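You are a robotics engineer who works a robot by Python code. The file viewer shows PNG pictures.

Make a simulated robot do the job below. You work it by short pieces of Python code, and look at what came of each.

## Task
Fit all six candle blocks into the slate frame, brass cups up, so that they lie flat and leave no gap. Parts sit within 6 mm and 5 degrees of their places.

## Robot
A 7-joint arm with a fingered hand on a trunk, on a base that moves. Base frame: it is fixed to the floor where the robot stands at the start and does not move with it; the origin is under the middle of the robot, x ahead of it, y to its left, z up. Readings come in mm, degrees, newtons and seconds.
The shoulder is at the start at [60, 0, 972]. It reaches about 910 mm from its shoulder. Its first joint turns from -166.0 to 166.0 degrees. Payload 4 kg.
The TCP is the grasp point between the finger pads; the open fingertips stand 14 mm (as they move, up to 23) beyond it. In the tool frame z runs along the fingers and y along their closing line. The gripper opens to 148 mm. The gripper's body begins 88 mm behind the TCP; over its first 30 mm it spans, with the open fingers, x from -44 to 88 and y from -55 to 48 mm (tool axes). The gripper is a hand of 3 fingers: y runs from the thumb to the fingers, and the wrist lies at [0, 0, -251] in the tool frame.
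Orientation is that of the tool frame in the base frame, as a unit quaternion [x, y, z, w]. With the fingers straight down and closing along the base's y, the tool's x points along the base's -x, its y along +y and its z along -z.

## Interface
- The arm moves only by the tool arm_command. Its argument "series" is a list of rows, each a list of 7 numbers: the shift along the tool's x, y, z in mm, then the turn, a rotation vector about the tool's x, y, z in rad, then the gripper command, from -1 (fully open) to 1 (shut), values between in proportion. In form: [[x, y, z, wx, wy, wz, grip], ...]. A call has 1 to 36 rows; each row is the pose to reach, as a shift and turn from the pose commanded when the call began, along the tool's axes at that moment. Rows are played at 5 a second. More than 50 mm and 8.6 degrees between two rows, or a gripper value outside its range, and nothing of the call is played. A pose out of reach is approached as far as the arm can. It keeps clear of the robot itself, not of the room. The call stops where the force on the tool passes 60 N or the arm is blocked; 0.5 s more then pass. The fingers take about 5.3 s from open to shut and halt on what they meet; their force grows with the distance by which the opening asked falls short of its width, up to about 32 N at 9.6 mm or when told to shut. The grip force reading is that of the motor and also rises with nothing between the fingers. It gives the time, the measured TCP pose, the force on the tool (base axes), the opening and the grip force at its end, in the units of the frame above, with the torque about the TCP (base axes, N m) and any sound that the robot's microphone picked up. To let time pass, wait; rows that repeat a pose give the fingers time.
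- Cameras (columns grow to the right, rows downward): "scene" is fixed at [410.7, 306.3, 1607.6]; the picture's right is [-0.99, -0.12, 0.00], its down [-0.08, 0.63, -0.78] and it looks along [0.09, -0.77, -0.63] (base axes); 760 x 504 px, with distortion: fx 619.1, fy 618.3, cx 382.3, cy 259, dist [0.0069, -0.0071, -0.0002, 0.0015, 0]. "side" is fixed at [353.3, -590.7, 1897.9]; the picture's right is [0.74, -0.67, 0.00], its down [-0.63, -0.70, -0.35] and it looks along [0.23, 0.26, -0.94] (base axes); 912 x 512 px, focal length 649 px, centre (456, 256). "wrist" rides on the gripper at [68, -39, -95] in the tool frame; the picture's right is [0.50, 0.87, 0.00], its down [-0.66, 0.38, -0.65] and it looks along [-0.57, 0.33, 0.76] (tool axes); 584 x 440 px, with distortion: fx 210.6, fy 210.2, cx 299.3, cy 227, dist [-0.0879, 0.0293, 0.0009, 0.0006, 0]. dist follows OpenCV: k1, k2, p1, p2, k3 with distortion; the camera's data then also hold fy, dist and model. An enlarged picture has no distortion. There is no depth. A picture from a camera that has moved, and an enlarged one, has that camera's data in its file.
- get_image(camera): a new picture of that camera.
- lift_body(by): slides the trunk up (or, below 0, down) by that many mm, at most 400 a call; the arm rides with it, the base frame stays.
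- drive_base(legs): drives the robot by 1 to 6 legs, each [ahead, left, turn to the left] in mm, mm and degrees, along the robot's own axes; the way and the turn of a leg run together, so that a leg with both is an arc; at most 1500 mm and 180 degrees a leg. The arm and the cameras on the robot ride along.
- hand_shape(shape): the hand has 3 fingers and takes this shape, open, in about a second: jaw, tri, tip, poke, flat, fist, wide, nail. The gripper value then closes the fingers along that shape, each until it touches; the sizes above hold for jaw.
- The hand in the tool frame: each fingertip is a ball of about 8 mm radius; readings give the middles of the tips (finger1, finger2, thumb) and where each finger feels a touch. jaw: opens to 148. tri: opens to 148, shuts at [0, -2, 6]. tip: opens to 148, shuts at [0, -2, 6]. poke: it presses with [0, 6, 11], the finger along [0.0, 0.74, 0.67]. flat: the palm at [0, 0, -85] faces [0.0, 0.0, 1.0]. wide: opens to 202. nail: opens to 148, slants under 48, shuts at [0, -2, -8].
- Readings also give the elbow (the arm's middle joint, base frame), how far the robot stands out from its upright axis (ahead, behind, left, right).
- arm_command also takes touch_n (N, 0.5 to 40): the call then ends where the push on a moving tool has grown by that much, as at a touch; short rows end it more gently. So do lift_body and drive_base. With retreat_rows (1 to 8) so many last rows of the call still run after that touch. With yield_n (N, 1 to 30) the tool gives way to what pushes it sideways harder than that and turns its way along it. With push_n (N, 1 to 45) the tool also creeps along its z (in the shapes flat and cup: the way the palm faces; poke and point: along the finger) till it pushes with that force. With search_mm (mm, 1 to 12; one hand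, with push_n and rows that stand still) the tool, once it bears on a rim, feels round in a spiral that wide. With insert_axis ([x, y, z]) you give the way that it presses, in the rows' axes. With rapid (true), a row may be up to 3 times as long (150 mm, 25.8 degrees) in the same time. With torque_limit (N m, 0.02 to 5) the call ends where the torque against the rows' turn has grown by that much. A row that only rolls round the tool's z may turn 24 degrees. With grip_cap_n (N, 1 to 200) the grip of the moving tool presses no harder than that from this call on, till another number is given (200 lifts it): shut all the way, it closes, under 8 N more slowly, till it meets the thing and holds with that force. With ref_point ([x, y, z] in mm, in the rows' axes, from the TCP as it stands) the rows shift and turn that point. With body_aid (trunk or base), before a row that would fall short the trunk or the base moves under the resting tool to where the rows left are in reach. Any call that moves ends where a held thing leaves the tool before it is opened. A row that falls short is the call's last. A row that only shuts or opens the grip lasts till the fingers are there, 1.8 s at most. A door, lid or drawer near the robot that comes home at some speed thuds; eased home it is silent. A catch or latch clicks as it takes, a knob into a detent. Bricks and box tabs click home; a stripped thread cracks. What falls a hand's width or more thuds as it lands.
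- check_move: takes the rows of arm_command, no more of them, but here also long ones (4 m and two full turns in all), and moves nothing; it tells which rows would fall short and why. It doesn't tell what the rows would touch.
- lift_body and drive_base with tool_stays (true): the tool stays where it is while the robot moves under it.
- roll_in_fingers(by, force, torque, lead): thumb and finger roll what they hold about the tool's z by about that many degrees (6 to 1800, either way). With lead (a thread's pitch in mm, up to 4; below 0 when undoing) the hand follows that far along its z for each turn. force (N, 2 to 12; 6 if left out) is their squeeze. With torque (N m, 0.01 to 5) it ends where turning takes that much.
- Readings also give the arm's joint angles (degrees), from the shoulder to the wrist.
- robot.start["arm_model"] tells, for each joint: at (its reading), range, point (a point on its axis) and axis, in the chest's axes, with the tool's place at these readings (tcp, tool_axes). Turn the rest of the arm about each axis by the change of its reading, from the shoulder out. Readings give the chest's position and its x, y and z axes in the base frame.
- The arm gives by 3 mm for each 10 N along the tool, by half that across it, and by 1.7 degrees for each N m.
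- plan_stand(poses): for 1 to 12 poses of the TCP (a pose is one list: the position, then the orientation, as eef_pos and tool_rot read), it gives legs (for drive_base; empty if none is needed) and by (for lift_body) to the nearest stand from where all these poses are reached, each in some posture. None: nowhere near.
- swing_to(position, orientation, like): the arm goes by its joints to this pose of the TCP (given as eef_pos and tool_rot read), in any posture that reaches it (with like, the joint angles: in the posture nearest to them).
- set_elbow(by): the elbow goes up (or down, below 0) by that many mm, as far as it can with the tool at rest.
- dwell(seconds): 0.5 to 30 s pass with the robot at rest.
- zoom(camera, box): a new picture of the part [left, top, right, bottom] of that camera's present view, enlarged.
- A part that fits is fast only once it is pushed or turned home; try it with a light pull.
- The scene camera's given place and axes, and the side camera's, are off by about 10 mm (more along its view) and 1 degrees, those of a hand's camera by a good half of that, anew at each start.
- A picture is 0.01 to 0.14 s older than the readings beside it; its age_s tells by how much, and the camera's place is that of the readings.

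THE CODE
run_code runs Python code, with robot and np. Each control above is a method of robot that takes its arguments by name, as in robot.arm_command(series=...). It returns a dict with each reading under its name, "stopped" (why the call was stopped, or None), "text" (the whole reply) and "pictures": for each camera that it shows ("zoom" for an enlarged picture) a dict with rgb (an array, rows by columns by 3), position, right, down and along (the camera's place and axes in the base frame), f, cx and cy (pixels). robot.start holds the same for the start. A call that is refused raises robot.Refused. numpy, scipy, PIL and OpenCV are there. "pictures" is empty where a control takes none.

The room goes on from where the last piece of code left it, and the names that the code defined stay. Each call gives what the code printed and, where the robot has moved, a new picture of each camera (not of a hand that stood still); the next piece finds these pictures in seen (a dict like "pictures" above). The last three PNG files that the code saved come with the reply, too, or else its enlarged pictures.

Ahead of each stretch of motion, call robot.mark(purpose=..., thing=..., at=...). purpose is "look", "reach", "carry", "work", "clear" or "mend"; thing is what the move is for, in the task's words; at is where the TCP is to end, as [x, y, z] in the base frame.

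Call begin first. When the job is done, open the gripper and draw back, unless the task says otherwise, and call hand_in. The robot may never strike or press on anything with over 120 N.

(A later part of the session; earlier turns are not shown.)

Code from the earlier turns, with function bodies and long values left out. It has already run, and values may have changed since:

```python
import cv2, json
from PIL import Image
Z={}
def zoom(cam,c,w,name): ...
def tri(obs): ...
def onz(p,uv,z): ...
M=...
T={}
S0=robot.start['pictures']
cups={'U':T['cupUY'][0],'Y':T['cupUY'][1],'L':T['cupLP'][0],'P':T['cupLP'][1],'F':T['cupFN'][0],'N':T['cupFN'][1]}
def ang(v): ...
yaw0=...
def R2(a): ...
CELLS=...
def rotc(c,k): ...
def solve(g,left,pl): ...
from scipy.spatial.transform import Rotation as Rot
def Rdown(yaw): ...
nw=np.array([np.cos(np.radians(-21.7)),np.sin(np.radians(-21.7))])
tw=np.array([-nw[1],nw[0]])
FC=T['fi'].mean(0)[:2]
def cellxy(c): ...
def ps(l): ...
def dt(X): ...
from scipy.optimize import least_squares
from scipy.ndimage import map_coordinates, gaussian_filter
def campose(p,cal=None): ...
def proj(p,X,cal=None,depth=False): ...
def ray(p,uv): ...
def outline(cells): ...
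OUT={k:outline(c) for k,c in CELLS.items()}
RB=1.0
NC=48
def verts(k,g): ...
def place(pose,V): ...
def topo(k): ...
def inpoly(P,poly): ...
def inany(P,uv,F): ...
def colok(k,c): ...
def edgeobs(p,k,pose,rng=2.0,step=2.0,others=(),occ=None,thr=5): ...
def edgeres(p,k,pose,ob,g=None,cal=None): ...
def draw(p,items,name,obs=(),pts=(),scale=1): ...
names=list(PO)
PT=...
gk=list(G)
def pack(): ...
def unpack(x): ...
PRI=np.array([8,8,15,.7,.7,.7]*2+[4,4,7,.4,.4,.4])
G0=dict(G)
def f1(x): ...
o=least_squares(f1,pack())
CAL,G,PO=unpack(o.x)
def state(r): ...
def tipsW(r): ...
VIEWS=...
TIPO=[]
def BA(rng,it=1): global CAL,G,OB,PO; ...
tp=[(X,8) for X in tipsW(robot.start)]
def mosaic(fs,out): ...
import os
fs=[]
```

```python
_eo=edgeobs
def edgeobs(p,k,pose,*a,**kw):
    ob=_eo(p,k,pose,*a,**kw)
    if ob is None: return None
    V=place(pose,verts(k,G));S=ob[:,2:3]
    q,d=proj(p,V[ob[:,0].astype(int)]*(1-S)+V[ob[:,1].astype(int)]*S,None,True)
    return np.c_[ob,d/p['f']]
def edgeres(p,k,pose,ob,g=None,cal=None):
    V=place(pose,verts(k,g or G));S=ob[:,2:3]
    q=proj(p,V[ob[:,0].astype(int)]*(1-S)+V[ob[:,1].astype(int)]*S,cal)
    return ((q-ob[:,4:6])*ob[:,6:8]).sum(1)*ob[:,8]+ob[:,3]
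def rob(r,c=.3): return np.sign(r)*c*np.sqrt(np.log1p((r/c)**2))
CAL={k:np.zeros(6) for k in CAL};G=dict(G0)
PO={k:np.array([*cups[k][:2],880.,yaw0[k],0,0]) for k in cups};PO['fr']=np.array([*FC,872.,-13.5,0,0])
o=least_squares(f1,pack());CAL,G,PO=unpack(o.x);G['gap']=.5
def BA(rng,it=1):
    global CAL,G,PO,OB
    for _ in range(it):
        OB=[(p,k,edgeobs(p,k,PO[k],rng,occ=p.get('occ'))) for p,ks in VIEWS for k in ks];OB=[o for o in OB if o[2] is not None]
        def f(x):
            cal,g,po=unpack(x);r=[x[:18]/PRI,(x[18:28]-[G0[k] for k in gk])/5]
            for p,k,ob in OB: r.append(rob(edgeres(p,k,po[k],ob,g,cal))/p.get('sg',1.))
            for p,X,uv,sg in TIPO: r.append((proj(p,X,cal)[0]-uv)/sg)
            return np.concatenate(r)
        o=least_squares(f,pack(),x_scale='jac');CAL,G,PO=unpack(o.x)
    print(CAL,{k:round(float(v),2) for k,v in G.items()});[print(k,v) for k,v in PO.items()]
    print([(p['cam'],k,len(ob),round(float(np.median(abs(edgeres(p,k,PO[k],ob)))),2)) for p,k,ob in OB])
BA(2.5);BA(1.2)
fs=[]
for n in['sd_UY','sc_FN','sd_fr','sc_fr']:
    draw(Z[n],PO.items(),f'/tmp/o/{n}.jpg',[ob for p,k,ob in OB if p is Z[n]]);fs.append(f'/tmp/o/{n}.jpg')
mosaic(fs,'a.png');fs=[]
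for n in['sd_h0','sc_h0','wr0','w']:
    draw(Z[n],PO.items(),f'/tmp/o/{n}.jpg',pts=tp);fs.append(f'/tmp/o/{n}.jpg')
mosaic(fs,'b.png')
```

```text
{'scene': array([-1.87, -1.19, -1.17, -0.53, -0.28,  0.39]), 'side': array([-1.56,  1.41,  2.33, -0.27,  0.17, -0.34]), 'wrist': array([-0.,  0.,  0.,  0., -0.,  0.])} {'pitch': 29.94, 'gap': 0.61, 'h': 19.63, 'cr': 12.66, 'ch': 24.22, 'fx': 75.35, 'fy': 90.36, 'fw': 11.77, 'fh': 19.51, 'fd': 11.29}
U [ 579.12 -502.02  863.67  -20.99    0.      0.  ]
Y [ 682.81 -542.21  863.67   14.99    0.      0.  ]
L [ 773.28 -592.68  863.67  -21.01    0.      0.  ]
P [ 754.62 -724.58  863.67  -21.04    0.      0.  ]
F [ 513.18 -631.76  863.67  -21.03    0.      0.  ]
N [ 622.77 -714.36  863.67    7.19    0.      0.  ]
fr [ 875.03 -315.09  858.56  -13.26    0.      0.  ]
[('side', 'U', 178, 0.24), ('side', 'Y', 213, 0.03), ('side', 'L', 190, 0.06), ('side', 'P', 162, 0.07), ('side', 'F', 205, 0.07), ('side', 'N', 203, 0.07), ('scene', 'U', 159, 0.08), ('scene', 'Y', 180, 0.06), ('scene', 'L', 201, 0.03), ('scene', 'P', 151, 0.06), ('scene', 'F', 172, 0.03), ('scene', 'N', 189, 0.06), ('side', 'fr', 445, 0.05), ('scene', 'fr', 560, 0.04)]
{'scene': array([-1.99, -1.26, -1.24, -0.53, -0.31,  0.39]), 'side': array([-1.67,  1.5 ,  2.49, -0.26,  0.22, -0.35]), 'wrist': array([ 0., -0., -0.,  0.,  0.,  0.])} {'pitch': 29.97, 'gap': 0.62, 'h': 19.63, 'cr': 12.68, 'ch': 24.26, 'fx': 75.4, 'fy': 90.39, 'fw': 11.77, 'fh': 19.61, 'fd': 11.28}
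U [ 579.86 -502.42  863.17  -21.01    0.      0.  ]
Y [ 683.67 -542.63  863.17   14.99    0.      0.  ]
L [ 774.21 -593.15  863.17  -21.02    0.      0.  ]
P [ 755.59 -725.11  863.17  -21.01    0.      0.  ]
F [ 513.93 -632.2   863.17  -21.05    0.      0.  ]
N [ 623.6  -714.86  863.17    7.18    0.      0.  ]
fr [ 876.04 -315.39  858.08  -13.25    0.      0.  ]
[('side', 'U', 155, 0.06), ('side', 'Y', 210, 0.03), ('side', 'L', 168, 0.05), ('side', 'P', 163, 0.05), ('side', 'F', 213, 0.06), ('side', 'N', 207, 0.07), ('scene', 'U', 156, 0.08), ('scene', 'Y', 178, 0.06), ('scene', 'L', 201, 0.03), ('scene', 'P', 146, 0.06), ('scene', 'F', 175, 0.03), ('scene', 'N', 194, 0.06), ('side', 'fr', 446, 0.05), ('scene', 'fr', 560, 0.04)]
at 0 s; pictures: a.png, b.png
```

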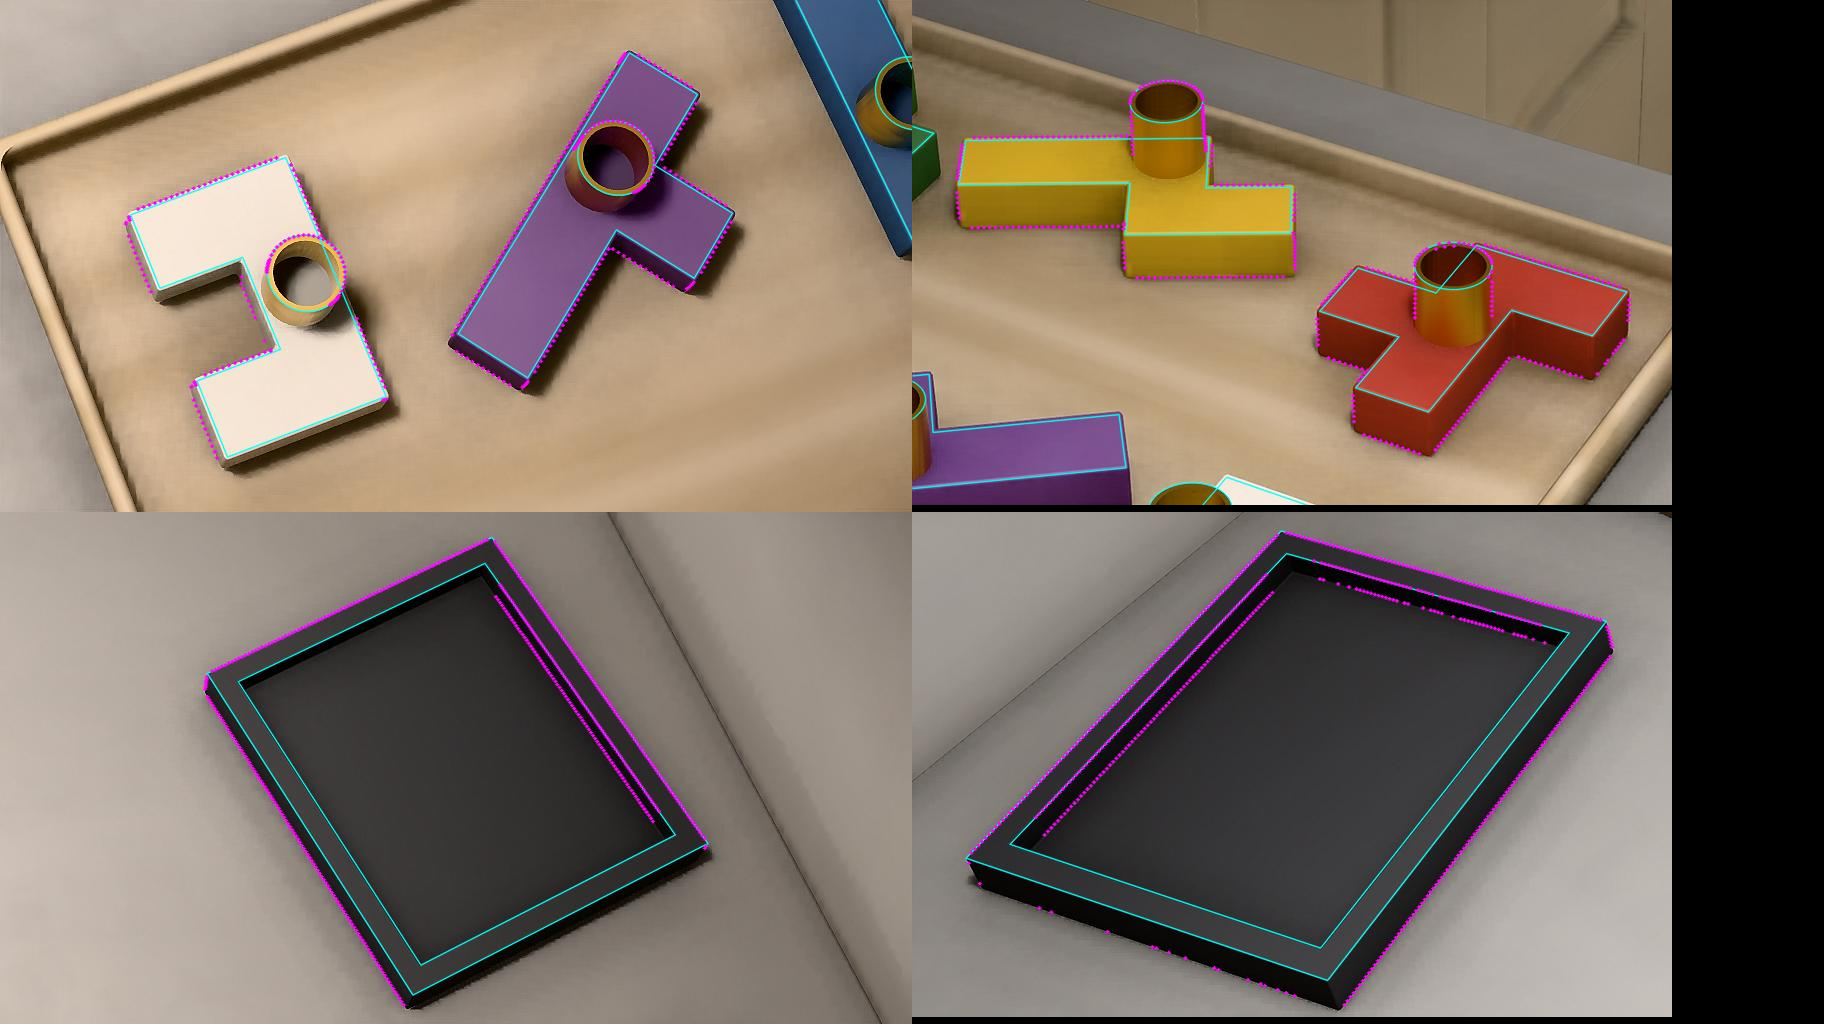

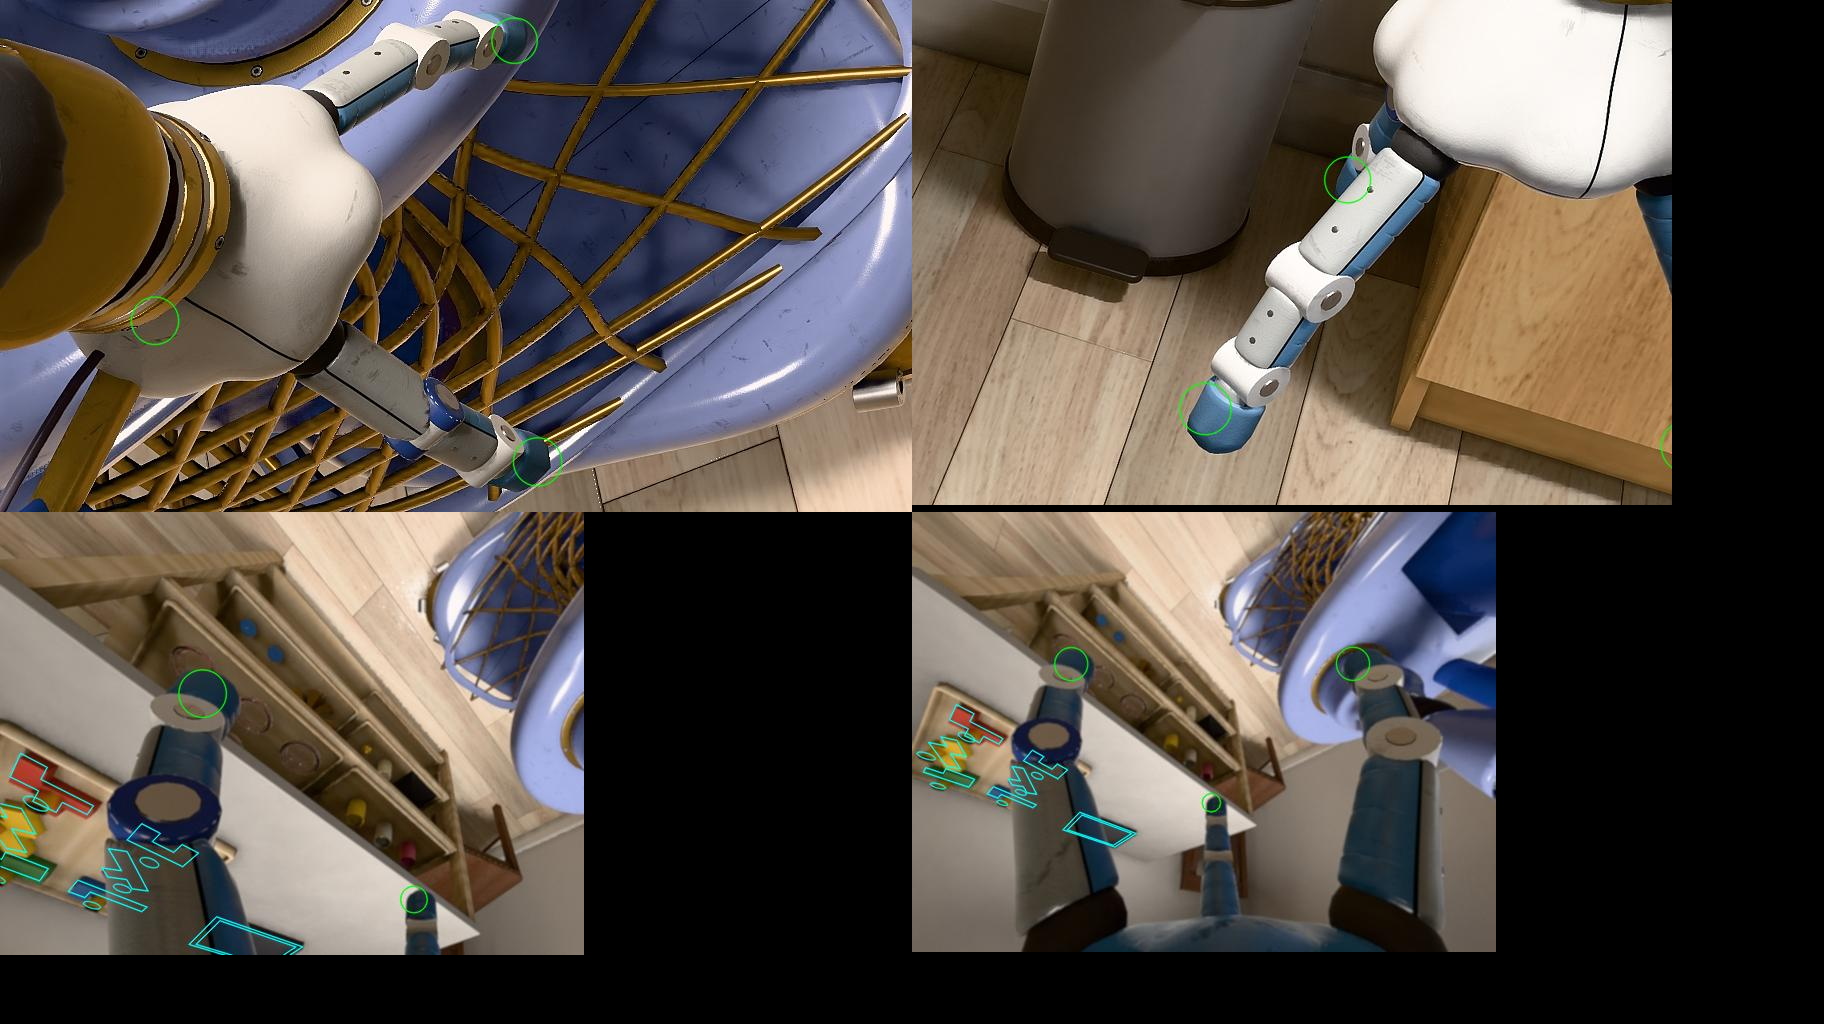

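```python
tw0=tipsW(robot.start)
TIPO=[(Z['sd_h0'],tw0[1],(502,40),4),(Z['sd_h0'],tw0[2],(524,463),4),(Z['sc_h0'],tw0[1],(305,427),4),
(S0['wrist'],tw0[2],(161,156),2.5),(S0['wrist'],tw0[0],(449,155),2.5),(S0['wrist'],tw0[1],(304,295),1.5)]
zoom('wrist',(65,230),160,'wr2');Z['wr2']['sg']=4
VIEWS.append((Z['wr2'],'FP'))
BA(5);BA(2.5);BA(1.5)
draw(Z['wr2'],PO.items(),'a.png',[ob for p,k,ob in OB if p is Z['wr2']])
A0=np.mean([PO[k][3] for k in 'ULPF']);nw=R2(A0)[:,0];tw=R2(A0)[:,1]
zt=PO['fr'][2]-G['fh']
for uv in [(279,101),(410,511),(570,14),(799,446)]: print('side',uv,dt(onz(S0['side'],uv,zt)))
for uv in [(528,249),(388,503),(281,175),(0,403)]: print('scene',uv,dt(onz(S0['scene'],uv,zt)))
print('leg',dt(onz(Z['sc_rack'],(407,466),0)),dt(onz(Z['wr0'],(284,48),0)),dt(onz(Z['wr0'],(446,240),0)))
def rows_to(p0,R0,poses):
    return [[*map(float,R0.inv().apply(np.array(p)-p0)),*map(float,(R0.inv()*R).as_rotvec()),float(g)] for p,R,g in poses]
p0,R0=state(robot.start)
for rr in (630,640,650,655,660,665):
    p=np.array([60+rr*np.cos(-.3),rr*np.sin(-.3),972-251+30])
    print(rr,robot.check_move(series=rows_to(p0,R0,[(p+[-80,30,150],R0,-1),(p,R0,-1)]))['text'])
```

```text
{'scene': array([-2.75, -5.73,  5.98, -0.52, -0.32,  0.38]), 'side': array([ 1.07,  1.83,  5.53, -0.27,  0.22, -0.38]), 'wrist': array([-2.6 , -2.75,  2.21,  0.05, -0.23,  0.01])} {'pitch': 29.74, 'gap': 0.61, 'h': 19.52, 'cr': 12.57, 'ch': 24.04, 'fx': 74.86, 'fy': 89.75, 'fw': 11.68, 'fh': 19.4, 'fd': 11.21}
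U [ 580.63 -504.58  867.93  -20.97    0.      0.  ]
Y [ 683.64 -544.47  867.93   15.01    0.      0.  ]
L [ 773.53 -594.55  867.93  -20.99    0.      0.  ]
P [ 755.09 -725.54  867.93  -20.98    0.      0.  ]
F [ 515.22 -633.44  867.93  -21.02    0.      0.  ]
N [ 624.12 -715.44  867.93    7.19    0.      0.  ]
fr [ 874.49 -318.9   862.71  -13.22    0.      0.  ]
[('side', 'U', 202, 1.05), ('side', 'Y', 206, 0.03), ('side', 'L', 197, 0.07), ('side', 'P', 166, 0.07), ('side', 'F', 210, 0.08), ('side', 'N', 203, 0.1), ('scene', 'U', 158, 0.08), ('scene', 'Y', 186, 0.07), ('scene', 'L', 201, 0.02), ('scene', 'P', 153, 0.07), ('scene', 'F', 173, 0.03), ('scene', 'N', 187, 0.06), ('side', 'fr', 456, 0.04), ('scene', 'fr', 567, 0.05), ('wrist', 'F', 80, 0.13), ('wrist', 'P', 54, 0.29)]
{'scene': array([-2.77, -5.63,  6.16, -0.52, -0.31,  0.38]), 'side': array([ 1.17,  2.06,  5.76, -0.27,  0.21, -0.37]), 'wrist': array([-2.66, -2.66,  2.17,  0.07, -0.22,  0.01])} {'pitch': 29.73, 'gap': 0.61, 'h': 19.5, 'cr': 12.57, 'ch': 24.04, 'fx': 74.84, 'fy': 89.73, 'fw': 11.68, 'fh': 19.41, 'fd': 11.22}
U [ 580.46 -504.56  867.77  -20.99    0.      0.  ]
Y [ 683.45 -544.44  867.77   15.02    0.      0.  ]
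L [ 773.31 -594.52  867.77  -20.99    0.      0.  ]
P [ 754.86 -725.48  867.77  -20.99    0.      0.  ]
F [ 515.05 -633.38  867.77  -21.02    0.      0.  ]
N [ 623.9  -715.38  867.77    7.2     0.      0.  ]
fr [ 874.29 -318.91  862.6   -13.23    0.      0.  ]
[('side', 'U', 177, 0.21), ('side', 'Y', 210, 0.03), ('side', 'L', 194, 0.07), ('side', 'P', 163, 0.07), ('side', 'F', 207, 0.08), ('side', 'N', 204, 0.07), ('scene', 'U', 159, 0.09), ('scene', 'Y', 181, 0.06), ('scene', 'L', 200, 0.03), ('scene', 'P', 153, 0.07), ('scene', 'F', 176, 0.03), ('scene', 'N', 186, 0.06), ('side', 'fr', 443, 0.05), ('scene', 'fr', 559, 0.04), ('wrist', 'F', 154, 0.2), ('wrist', 'P', 131, 0.18)]
{'scene': array([-2.74, -5.77,  5.83, -0.53, -0.32,  0.38]), 'side': array([ 1.  ,  2.17,  5.58, -0.26,  0.23, -0.37]), 'wrist': array([-2.65, -2.67,  2.18,  0.07, -0.22,  0.01])} {'pitch': 29.75, 'gap': 0.61, 'h': 19.5, 'cr': 12.58, 'ch': 24.06, 'fx': 74.87, 'fy': 89.76, 'fw': 11.68, 'fh': 19.44, 'fd': 11.21}
U [ 580.59 -504.62  867.71  -20.99    0.      0.  ]
Y [ 683.65 -544.52  867.71   15.01    0.      0.  ]
L [ 773.54 -594.65  867.71  -21.      0.      0.  ]
P [ 755.09 -725.65  867.71  -21.02    0.      0.  ]
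F [ 515.18 -633.46  867.71  -21.04    0.      0.  ]
N [ 624.06 -715.5   867.71    7.19    0.      0.  ]
fr [ 874.59 -318.93  862.56  -13.23    0.      0.  ]
[('side', 'U', 153, 0.06), ('side', 'Y', 210, 0.03), ('side', 'L', 160, 0.06), ('side', 'P', 148, 0.05), ('side', 'F', 213, 0.06), ('side', 'N', 205, 0.07), ('scene', 'U', 154, 0.08), ('scene', 'Y', 176, 0.05), ('scene', 'L', 200, 0.03), ('scene', 'P', 148, 0.06), ('scene', 'F', 178, 0.02), ('scene', 'N', 182, 0.06), ('side', 'fr', 442, 0.04), ('scene', 'fr', 559, 0.04), ('wrist', 'F', 156, 0.21), ('wrist', 'P', 128, 0.19)]
side (279, 101) [482.22 341.63 843.13]
side (410, 511) [ 476.53 -424.21  843.13]
side (570, 14) [1079.85  336.41  843.13]
side (799, 446) [1074.66 -548.4   843.13]
scene (528, 249) [ 477.67 -542.17  843.13]
scene (388, 503) [475.9   55.78 843.13]
scene (281, 175) [1069.07 -544.8   843.13]
scene (0, 403) [1073.1   187.66  843.13]
leg [ 482.99 -523.1     0.  ] [ 488.87 -519.69    0.  ] [491.8  339.63   0.  ]
630 every row is in reach
fingertips at the last pose, as now bent (base frame): [[591.0, -147.0, 745.0], [733.0, -147.0, 745.0], [662.0, -270.0, 745.0]]
640 every row is in reach
fingertips at the last pose, as now bent (base frame): [[600.0, -150.0, 745.0], [742.0, -150.0, 745.0], [671.0, -273.0, 745.0]]
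650 every row is in reach
fingertips at the last pose, as now bent (base frame): [[610.0, -153.0, 745.0], [752.0, -153.0, 745.0], [681.0, -276.0, 745.0]]
655 every row is in reach
fingertips at the last pose, as now bent (base frame): [[614.0, -154.0, 745.0], [756.0, -154.0, 745.0], [685.0, -277.0, 745.0]]
660 every row is in reach
fingertips at the last pose, as now bent (base frame): [[619.0, -155.0, 745.0], [761.0, -155.0, 745.0], [690.0, -278.0, 745.0]]
665 every row is in reach
fingertips at the last pose, as now bent (base frame): [[624.0, -157.0, 745.0], [766.0, -157.0, 745.0], [695.0, -280.0, 745.0]]
at 0 s; pictures: scene, wrist, side, a.png
```

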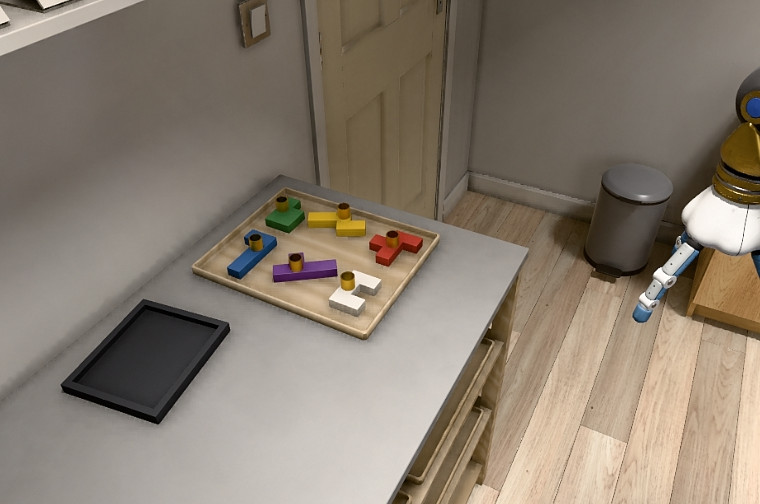

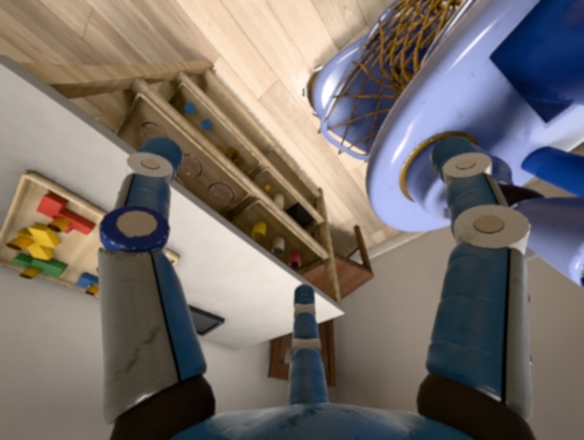

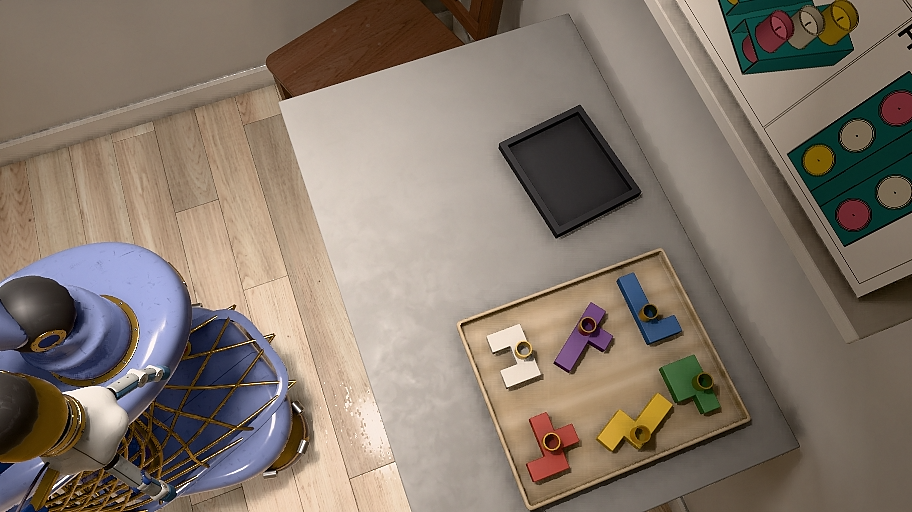

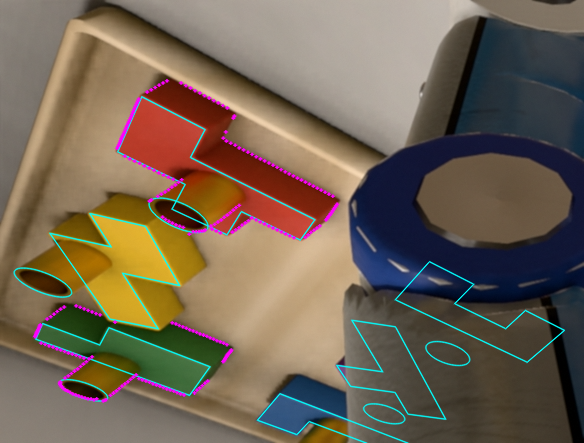

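```python
def show(r):
    global LAST
    LAST=r
    print({k:r[k] for k in r if k in('t','stopped','eef_pos','tool_rot','force','torque','width','gripper_force','fingertips','joint angles','robot x, y, heading','chest position') or k not in robot.start})
def W(d,t,z): return np.r_[d*nw+t*tw,z]
robot.mark(purpose='reach',thing='green candle block',at=[755,-726,895])
r=robot.drive_base(legs=[[70,-350,-21]]);show(r)
b=np.array(r['robot x, y, heading']);print(b[:2]@nw,b[:2]@tw,b[2])
```

```text
{'stopped': None, 't': 2.6, 'eef_pos': [9.8, -674.9, 1095.7], 'tool_rot': [0.172, 0.985, 0.0, 0.001], 'force': [0.1, -1.0, 0.2], 'torque': [-0.02, 0.02, 0.02], 'width': 147.8, 'gripper_force': 0.0, 'fingertips': [[71.0, 40.9, 6.0], [-71.4, 40.8, 5.8], [-0.4, -82.3, 6.7]], 'joint angles': [1.7, -25.3, -53.7, 100.4, -20.2, 94.9, -144.4], 'robot x, y, heading': [5.1, -361.5, -19.8], 'chest position': [6.6, -361.8, 972.1]}
134.36184582985217 -335.6414074353685 -19.8
at 3 s; pictures: scene, wrist, side
```

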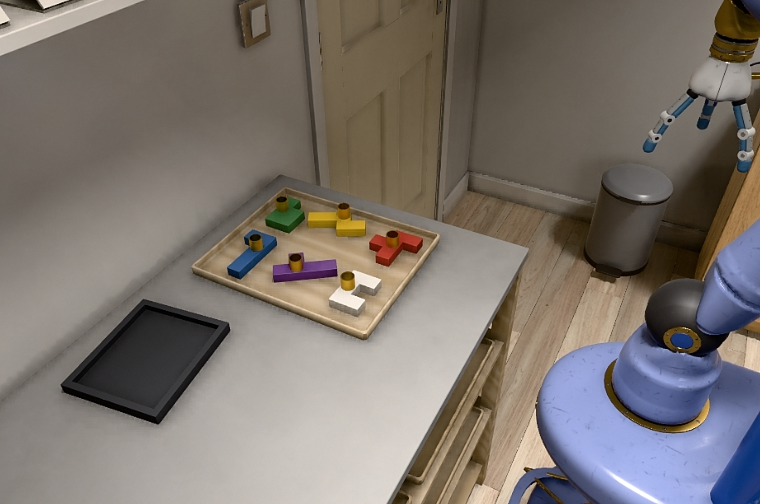

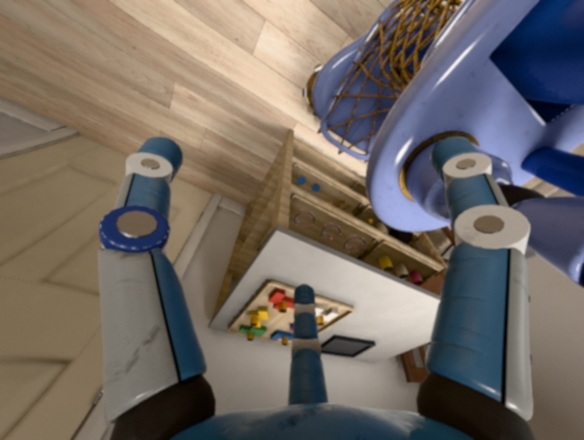

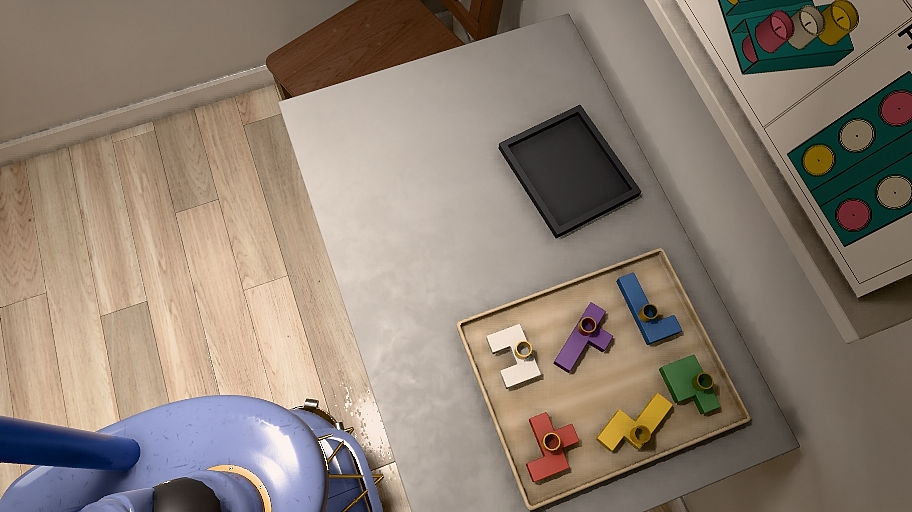

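```python
r1=LAST;print(r1['text'])
zoom('scene',(690,125),140,'sc_h1');zoom('wrist',(310,320),170,'wr3');zoom('wrist',(340,170),220,'wr4');zoom('scene',(500,440),190,'sc_gap')
fs=[]
for n in['sc_h1','wr3','wr4','sc_gap']:
    draw(Z[n],PO.items(),f'/tmp/o/{n}.jpg',pts=[(X,8) for X in tipsW(r1)]+[(W(485,t,z),4) for t in(-520,-400,-300,-200) for z in (0,100,200,300)]+[(W(134+261,-335+t,z),8) for t in(-100,0,100) for z in (300,)]);fs.append(f'/tmp/o/{n}.jpg')
mosaic(fs,'b.png')
```

```text
t: 2.6
eef_pos: [9.8, -674.9, 1095.7]
tool_rot: [0.172, 0.985, 0.0, 0.001]
force: [0.1, -1.0, 0.2]
torque: [-0.02, 0.02, 0.02]
width: 147.8
gripper_force: 0.0
shape: jaw
fingertips: [[71.0, 40.9, 6.0], [-71.4, 40.8, 5.8], [-0.4, -82.3, 6.7]]
joint angles: [1.7, -25.3, -53.7, 100.4, -20.2, 94.9, -144.4]
elbow: [-61.4, -361.3, 1286.3]
trunk travel left (down, up): [-407.0, 183.0]
robot x, y, heading: [5.1, -361.5, -19.8]
stands out: [261.0, 335.0, 351.0, 383.0]
chest position: [6.6, -361.8, 972.1]
chest axes: [[0.9407, -0.3393, 0.0002], [0.3393, 0.9407, -0.0003], [0.0, 0.0003, 1.0]]
at 3 s; pictures: b.png
```

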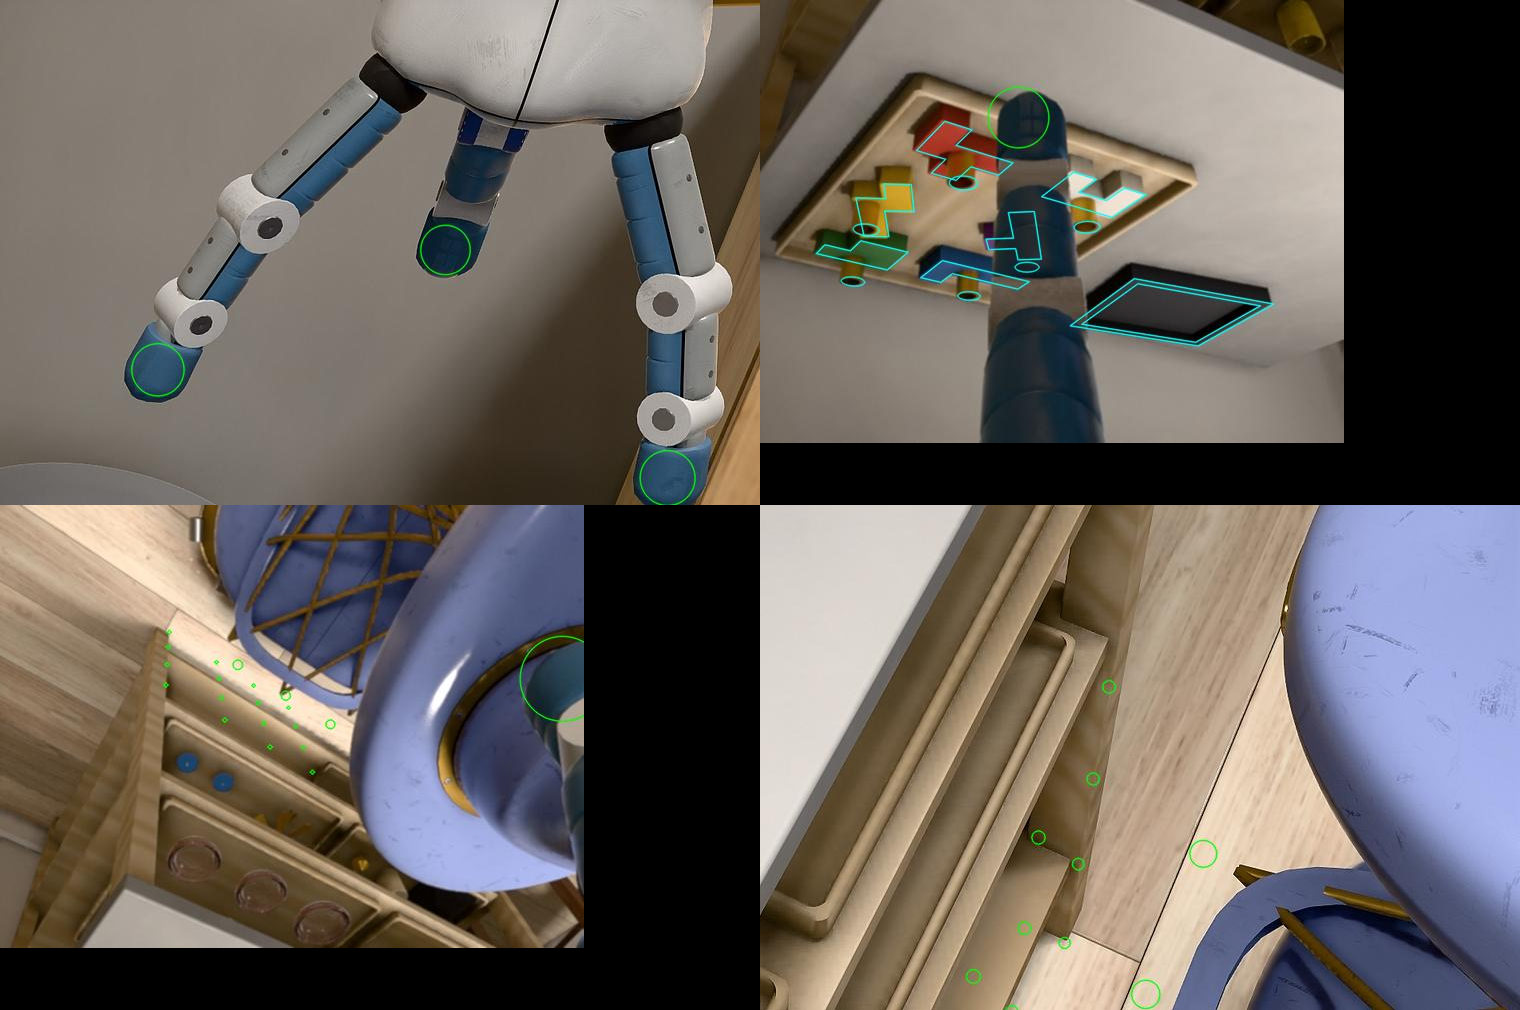

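```python
t1=tipsW(r1)
TIPO+=[(Z['sc_h1'],t1[1],(157,370),3),(Z['sc_h1'],t1[2],(447,247),3),(Z['sc_h1'],t1[0],(668,476),3)]
r=robot.drive_base(legs=[[79,0,-1.2]]);show(r)
b=np.array(r['robot x, y, heading']);print(b[:2]@nw,b[:2]@tw,b[2])
if not r['stopped']:
    r=robot.lift_body(by=170,tool_stays=True);show(r);print(r['text'])
```

```text
{'stopped': None, 't': 3.9, 'eef_pos': [78.6, -701.8, 1096.8], 'tool_rot': [0.183, 0.983, 0.0, 0.0], 'force': [-0.1, 0.4, -0.2], 'torque': [-0.01, -0.02, 0.01], 'width': 147.8, 'gripper_force': 0.0, 'fingertips': [[71.0, 40.9, 6.0], [-71.4, 40.8, 5.8], [-0.4, -82.3, 6.7]], 'joint angles': [1.7, -25.3, -53.7, 100.4, -20.2, 94.9, -144.4], 'robot x, y, heading': [77.6, -387.5, -20.9], 'chest position': [80.4, -387.9, 972.0]}
211.36373513620626 -333.9212204536747 -20.9
{'stopped': None, 't': 7.0, 'eef_pos': [77.8, -701.2, 1095.9], 'tool_rot': [0.183, 0.983, 0.0, 0.0], 'force': [-0.2, 0.6, 0.6], 'torque': [0.03, -0.01, -0.01], 'width': 147.8, 'gripper_force': 0.1, 'fingertips': [[71.0, 40.9, 6.0], [-71.4, 40.8, 5.8], [-0.4, -82.3, 6.7]], 'joint angles': [-2.2, -23.6, -68.2, 126.9, -24.3, 64.5, -143.2], 'robot x, y, heading': [77.2, -387.4, -20.9], 'chest position': [79.6, -388.7, 1142.1]}
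t: 7.0
eef_pos: [77.8, -701.2, 1095.9]
tool_rot: [0.183, 0.983, 0.0, 0.0]
force: [-0.2, 0.6, 0.6]
torque: [0.03, -0.01, -0.01]
width: 147.8
gripper_force: 0.1
shape: jaw
fingertips: [[71.0, 40.9, 6.0], [-71.4, 40.8, 5.8], [-0.4, -82.3, 6.7]]
joint angles: [-2.2, -23.6, -68.2, 126.9, -24.3, 64.5, -143.2]
elbow: [8.0, -402.6, 1456.3]
trunk travel left (down, up): [-577.0, 13.0]
robot x, y, heading: [77.2, -387.4, -20.9]
stands out: [261.0, 347.0, 350.0, 383.0]
chest position: [79.6, -388.7, 1142.1]
chest axes: [[0.9331, -0.3597, 0.0], [0.3597, 0.9331, 0.0001], [0.0, -0.0001, 1.0]]
at 7 s; pictures: scene, wrist, side
```

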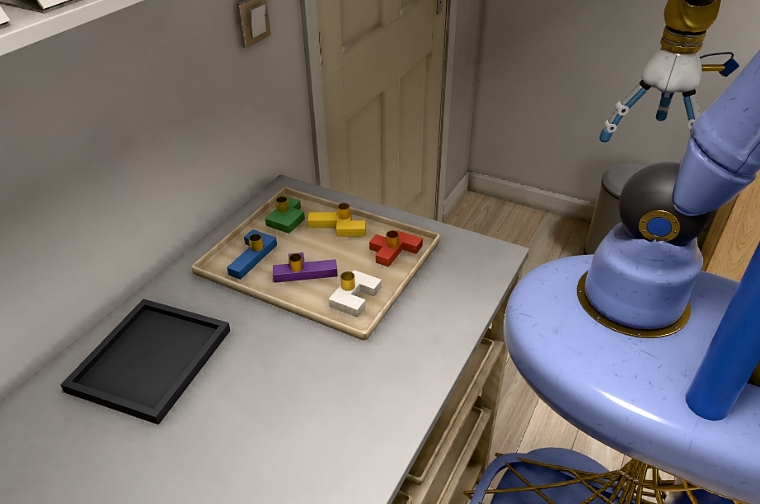

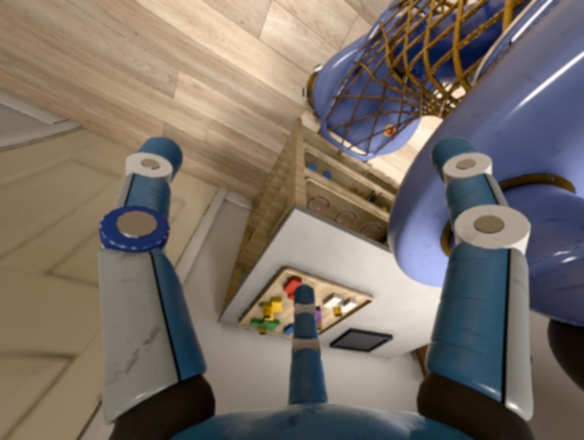

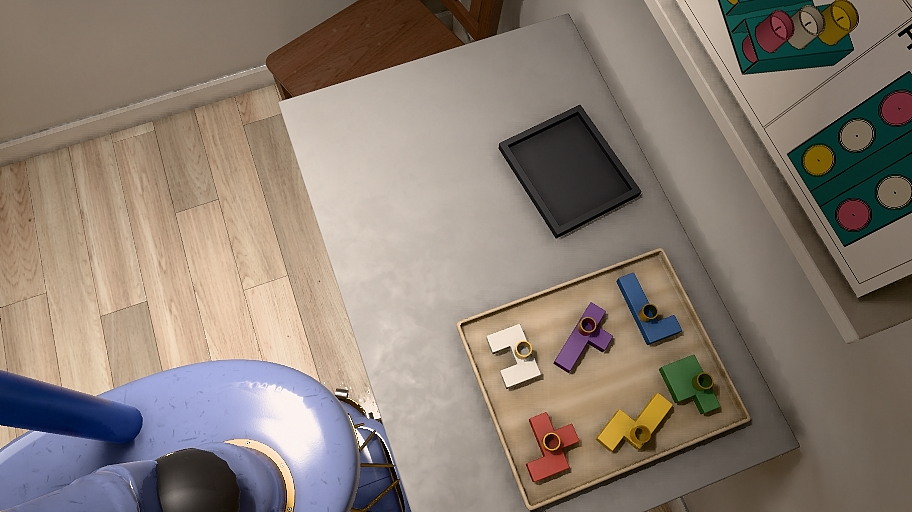

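```python
from scipy.spatial.transform import Slerp
from scipy.interpolate import PchipInterpolator
def Rlean(psi,al,cam=None):
    # psi: azimuth (counter frame) toward which the wrist leans; cam: azimuth of hand camera
    a=np.radians(psi+A0);cam=psi if cam is None else cam
    return Rot.from_rotvec(np.radians(al)*np.array([-np.sin(a),np.cos(a),0]))*Rdown(cam+A0-210)
def gw(w): return 1-w/74
def shoulder(r=None):
    r=r or LAST;return np.array(r['chest position'])+60*np.array(r['chest axes'][0])
def reach(p,R,sh=None): return np.linalg.norm(p+R.apply([0,0,-251])-(shoulder() if sh is None else sh))
def path(p0,R0,g0,way,R1,g1,vmax=42,wmax=7.5,rot=(0,1),gr=(0,1),smooth=25,nmin=3,Rfun=None):
    P=np.array([p0]+list(way),float);L=np.r_[0,np.cumsum(np.linalg.norm(np.diff(P,axis=0),axis=1))]
    u=np.linspace(0,1,401);Q=np.stack([np.interp(u*L[-1],L,P[:,i]) for i in range(3)],1)
    if len(P)>2:
        ext=np.r_[2*Q[0]-Q[:0:-1],Q,2*Q[-1]-Q[-2::-1]];Q=gaussian_filter(ext,(smooth*.5/L[-1]*400,0))[400:801]
    fr=lambda ab:np.clip((u-ab[0])/(ab[1]-ab[0]),0,1)
    Rs=Slerp([0,1],Rot.concatenate([R0,R1]))(fr(rot)) if Rfun is None else Rot.concatenate([Rfun(s) for s in fr(rot)])
    c=np.r_[0,np.cumsum(np.maximum(np.linalg.norm(np.diff(Q,axis=0),axis=1)/vmax,np.degrees((Rs[1:]*Rs[:-1].inv()).magnitude())/wmax))]
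    n=max(nmin,int(np.ceil(c[-1]+3)))
    v=np.minimum(1,np.minimum(np.arange(1,n+1),np.arange(n,0,-1))/4);s=np.cumsum(v)/v.sum()*c[-1]
    uu=np.interp(s,c,u);sl=Slerp(u,Rs)
    return [(np.array([np.interp(x,u,Q[:,i]) for i in range(3)]),sl(min(x,1)),g0+(g1-g0)*np.interp(x,u,fr(gr))) for x in uu]
GR=-1.
def run(poses,check=True,**kw):
    global GR
    p0,R0=state(LAST);rows=rows_to(p0,R0,poses)
    if check:
        c=robot.check_move(series=rows)['text']
        if not c.startswith('every row'): print('CHECK',c);return None
    r=robot.arm_command(series=rows,**kw);GR=poses[-1][2];show(r);return r
Rg=Rlean(174,10.5)
pc=PO['P'][:3]+[0,0,18]           # centre of the three tips at grasp
pg=pc-Rg.apply([0,0,10]);pp=pg+[0,0,36]+Rg.apply([0,0,-6])
print(reach(pg,Rg),reach(pp,Rg))
p0,R0=state(LAST)
ps_=path(p0,R0,GR,[W(880,-425,975),pp],Rg,gw(46),rot=(0,.9),gr=(0,.6),smooth=60);print(len(ps_))
robot.mark(purpose='reach',thing='green candle block',at=pg.tolist())
r=run(ps_);print(pp,Rg.as_quat())
```

```text
647.5937848364911 647.8722643614303
20
{'stopped': None, 't': 11.6, 'eef_pos': [752.3, -723.9, 939.5], 'tool_rot': [0.474, 0.876, 0.003, 0.092], 'force': [-1.0, -0.1, 0.2], 'torque': [0.02, -0.01, 0.03], 'width': 45.4, 'gripper_force': 0.0, 'fingertips': [[25.8, 14.7, 5.6], [-27.6, 15.8, 6.1], [0.4, -30.4, 6.3]], 'joint angles': [-6.7, 72.4, -43.9, 37.5, 44.8, 69.5, -73.5], "joints allow a turn about the tool's z of": [250.0, -100.0], 'robot x, y, heading': [77.2, -387.4, -20.9], 'chest position': [79.9, -388.8, 1140.6]}
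[ 752.49 -724.33  937.44] [0.48 0.88 0.   0.09]
at 12 s; pictures: scene, wrist, side
```

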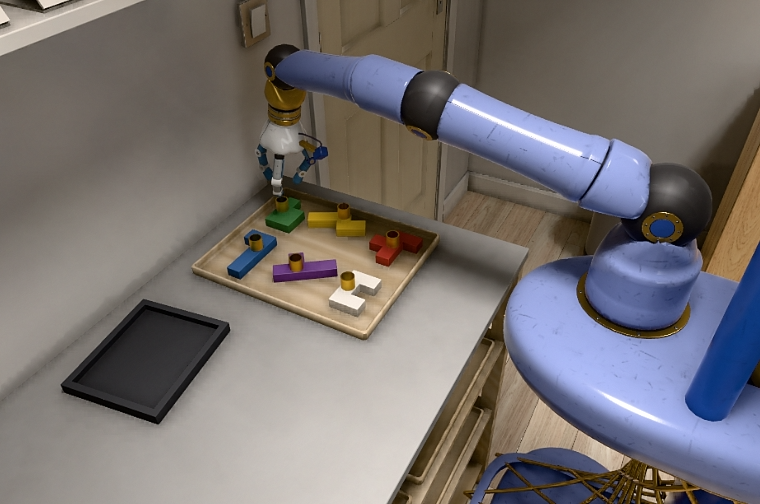

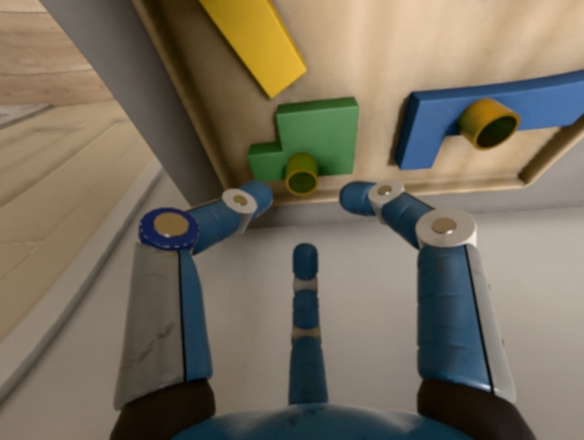

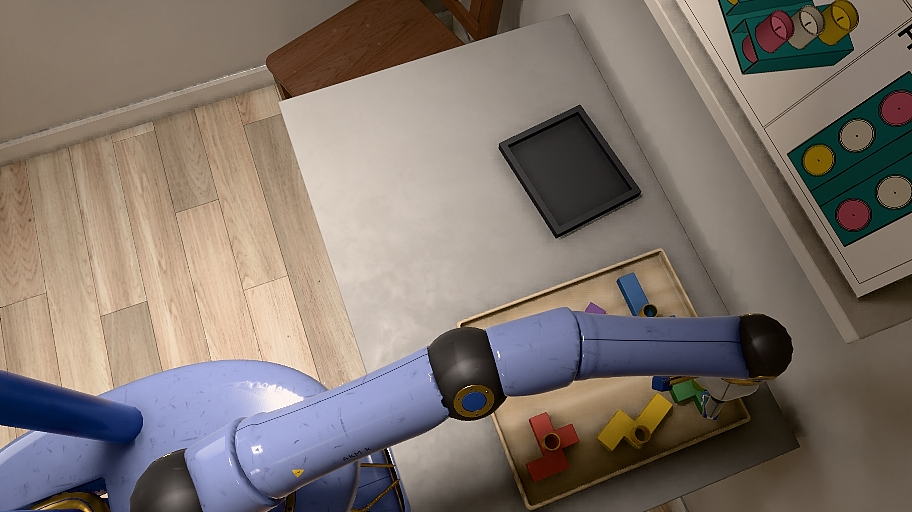

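```python
def mkocc(r):
    p,R=state(r);segs=[]
    for t in np.array(r['fingertips']):
        rt=np.hypot(*t[:2]);u=np.r_[t[:2]/rt,0]
        a=u*33+[0,0,-88];b=u*(38+.36*rt)+[0,0,-37]
        segs+=[(a,b,12.5),(b,t,11.5)]
    segs+=[(np.array([0,0,-120.]),np.array([0,0,-251.]),48),(np.array([0,0,-120.]),np.array([68,-39,-105.]),24)]
    segs=[(R.apply(a)+p,R.apply(b)+p,q) for a,b,q in segs]
    segs+=[(R.apply([0,0,-251])+p,np.array(r['elbow']),50),(shoulder(r),np.array(r['elbow']),60)]
    def occ(pic,X):
        o=campose(pic)[0];D=X-o;L=np.linalg.norm(D,axis=1);D=D/L[:,None];m=np.zeros(len(X),bool)
        for a,b,q in (segs[:6] if pic['cam']=='wrist' else segs):
            for s in np.linspace(0,1,12):
                c=a+(b-a)*s-o;t=np.clip(D@c,0,L);m|=np.linalg.norm(D*t[:,None]-c,axis=1)<q
        return m
    return occ
def raw(cam):
    p=robot.get_image(camera=cam)['pictures'][cam];p['cam']=cam;p['occ']=mkocc(LAST);p['r']=LAST;return p
def zat(cam,X,w,name='tmp'):
    base=S0[cam] if cam!='wrist' else raw('wrist')
    p=zoom(cam,proj(base,X)[0],w,name);p['occ']=mkocc(LAST);p['r']=LAST;return p
def view(ps,items,out='b.png',obs=None):
    fs=[]
    for i,p in enumerate(ps):
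        draw(p,items,f'/tmp/o/{i}.jpg',obs=[ob for q,k,ob in (obs or []) if q is p],pts=[(X,8) for X in tipsW(p['r'])]);fs.append(f'/tmp/o/{i}.jpg')
    mosaic(fs,out)
r2=LAST
w1=raw('wrist');w1z=zat('wrist',PO['P'][:3],230);a=zat('scene',PO['P'][:3]+[0,0,50],127);b=zat('side',PO['P'][:3]+[0,0,40],152)
view([w1,w1z,a,b],PO.items())
```

```text
at 12 s; pictures: b.png
```

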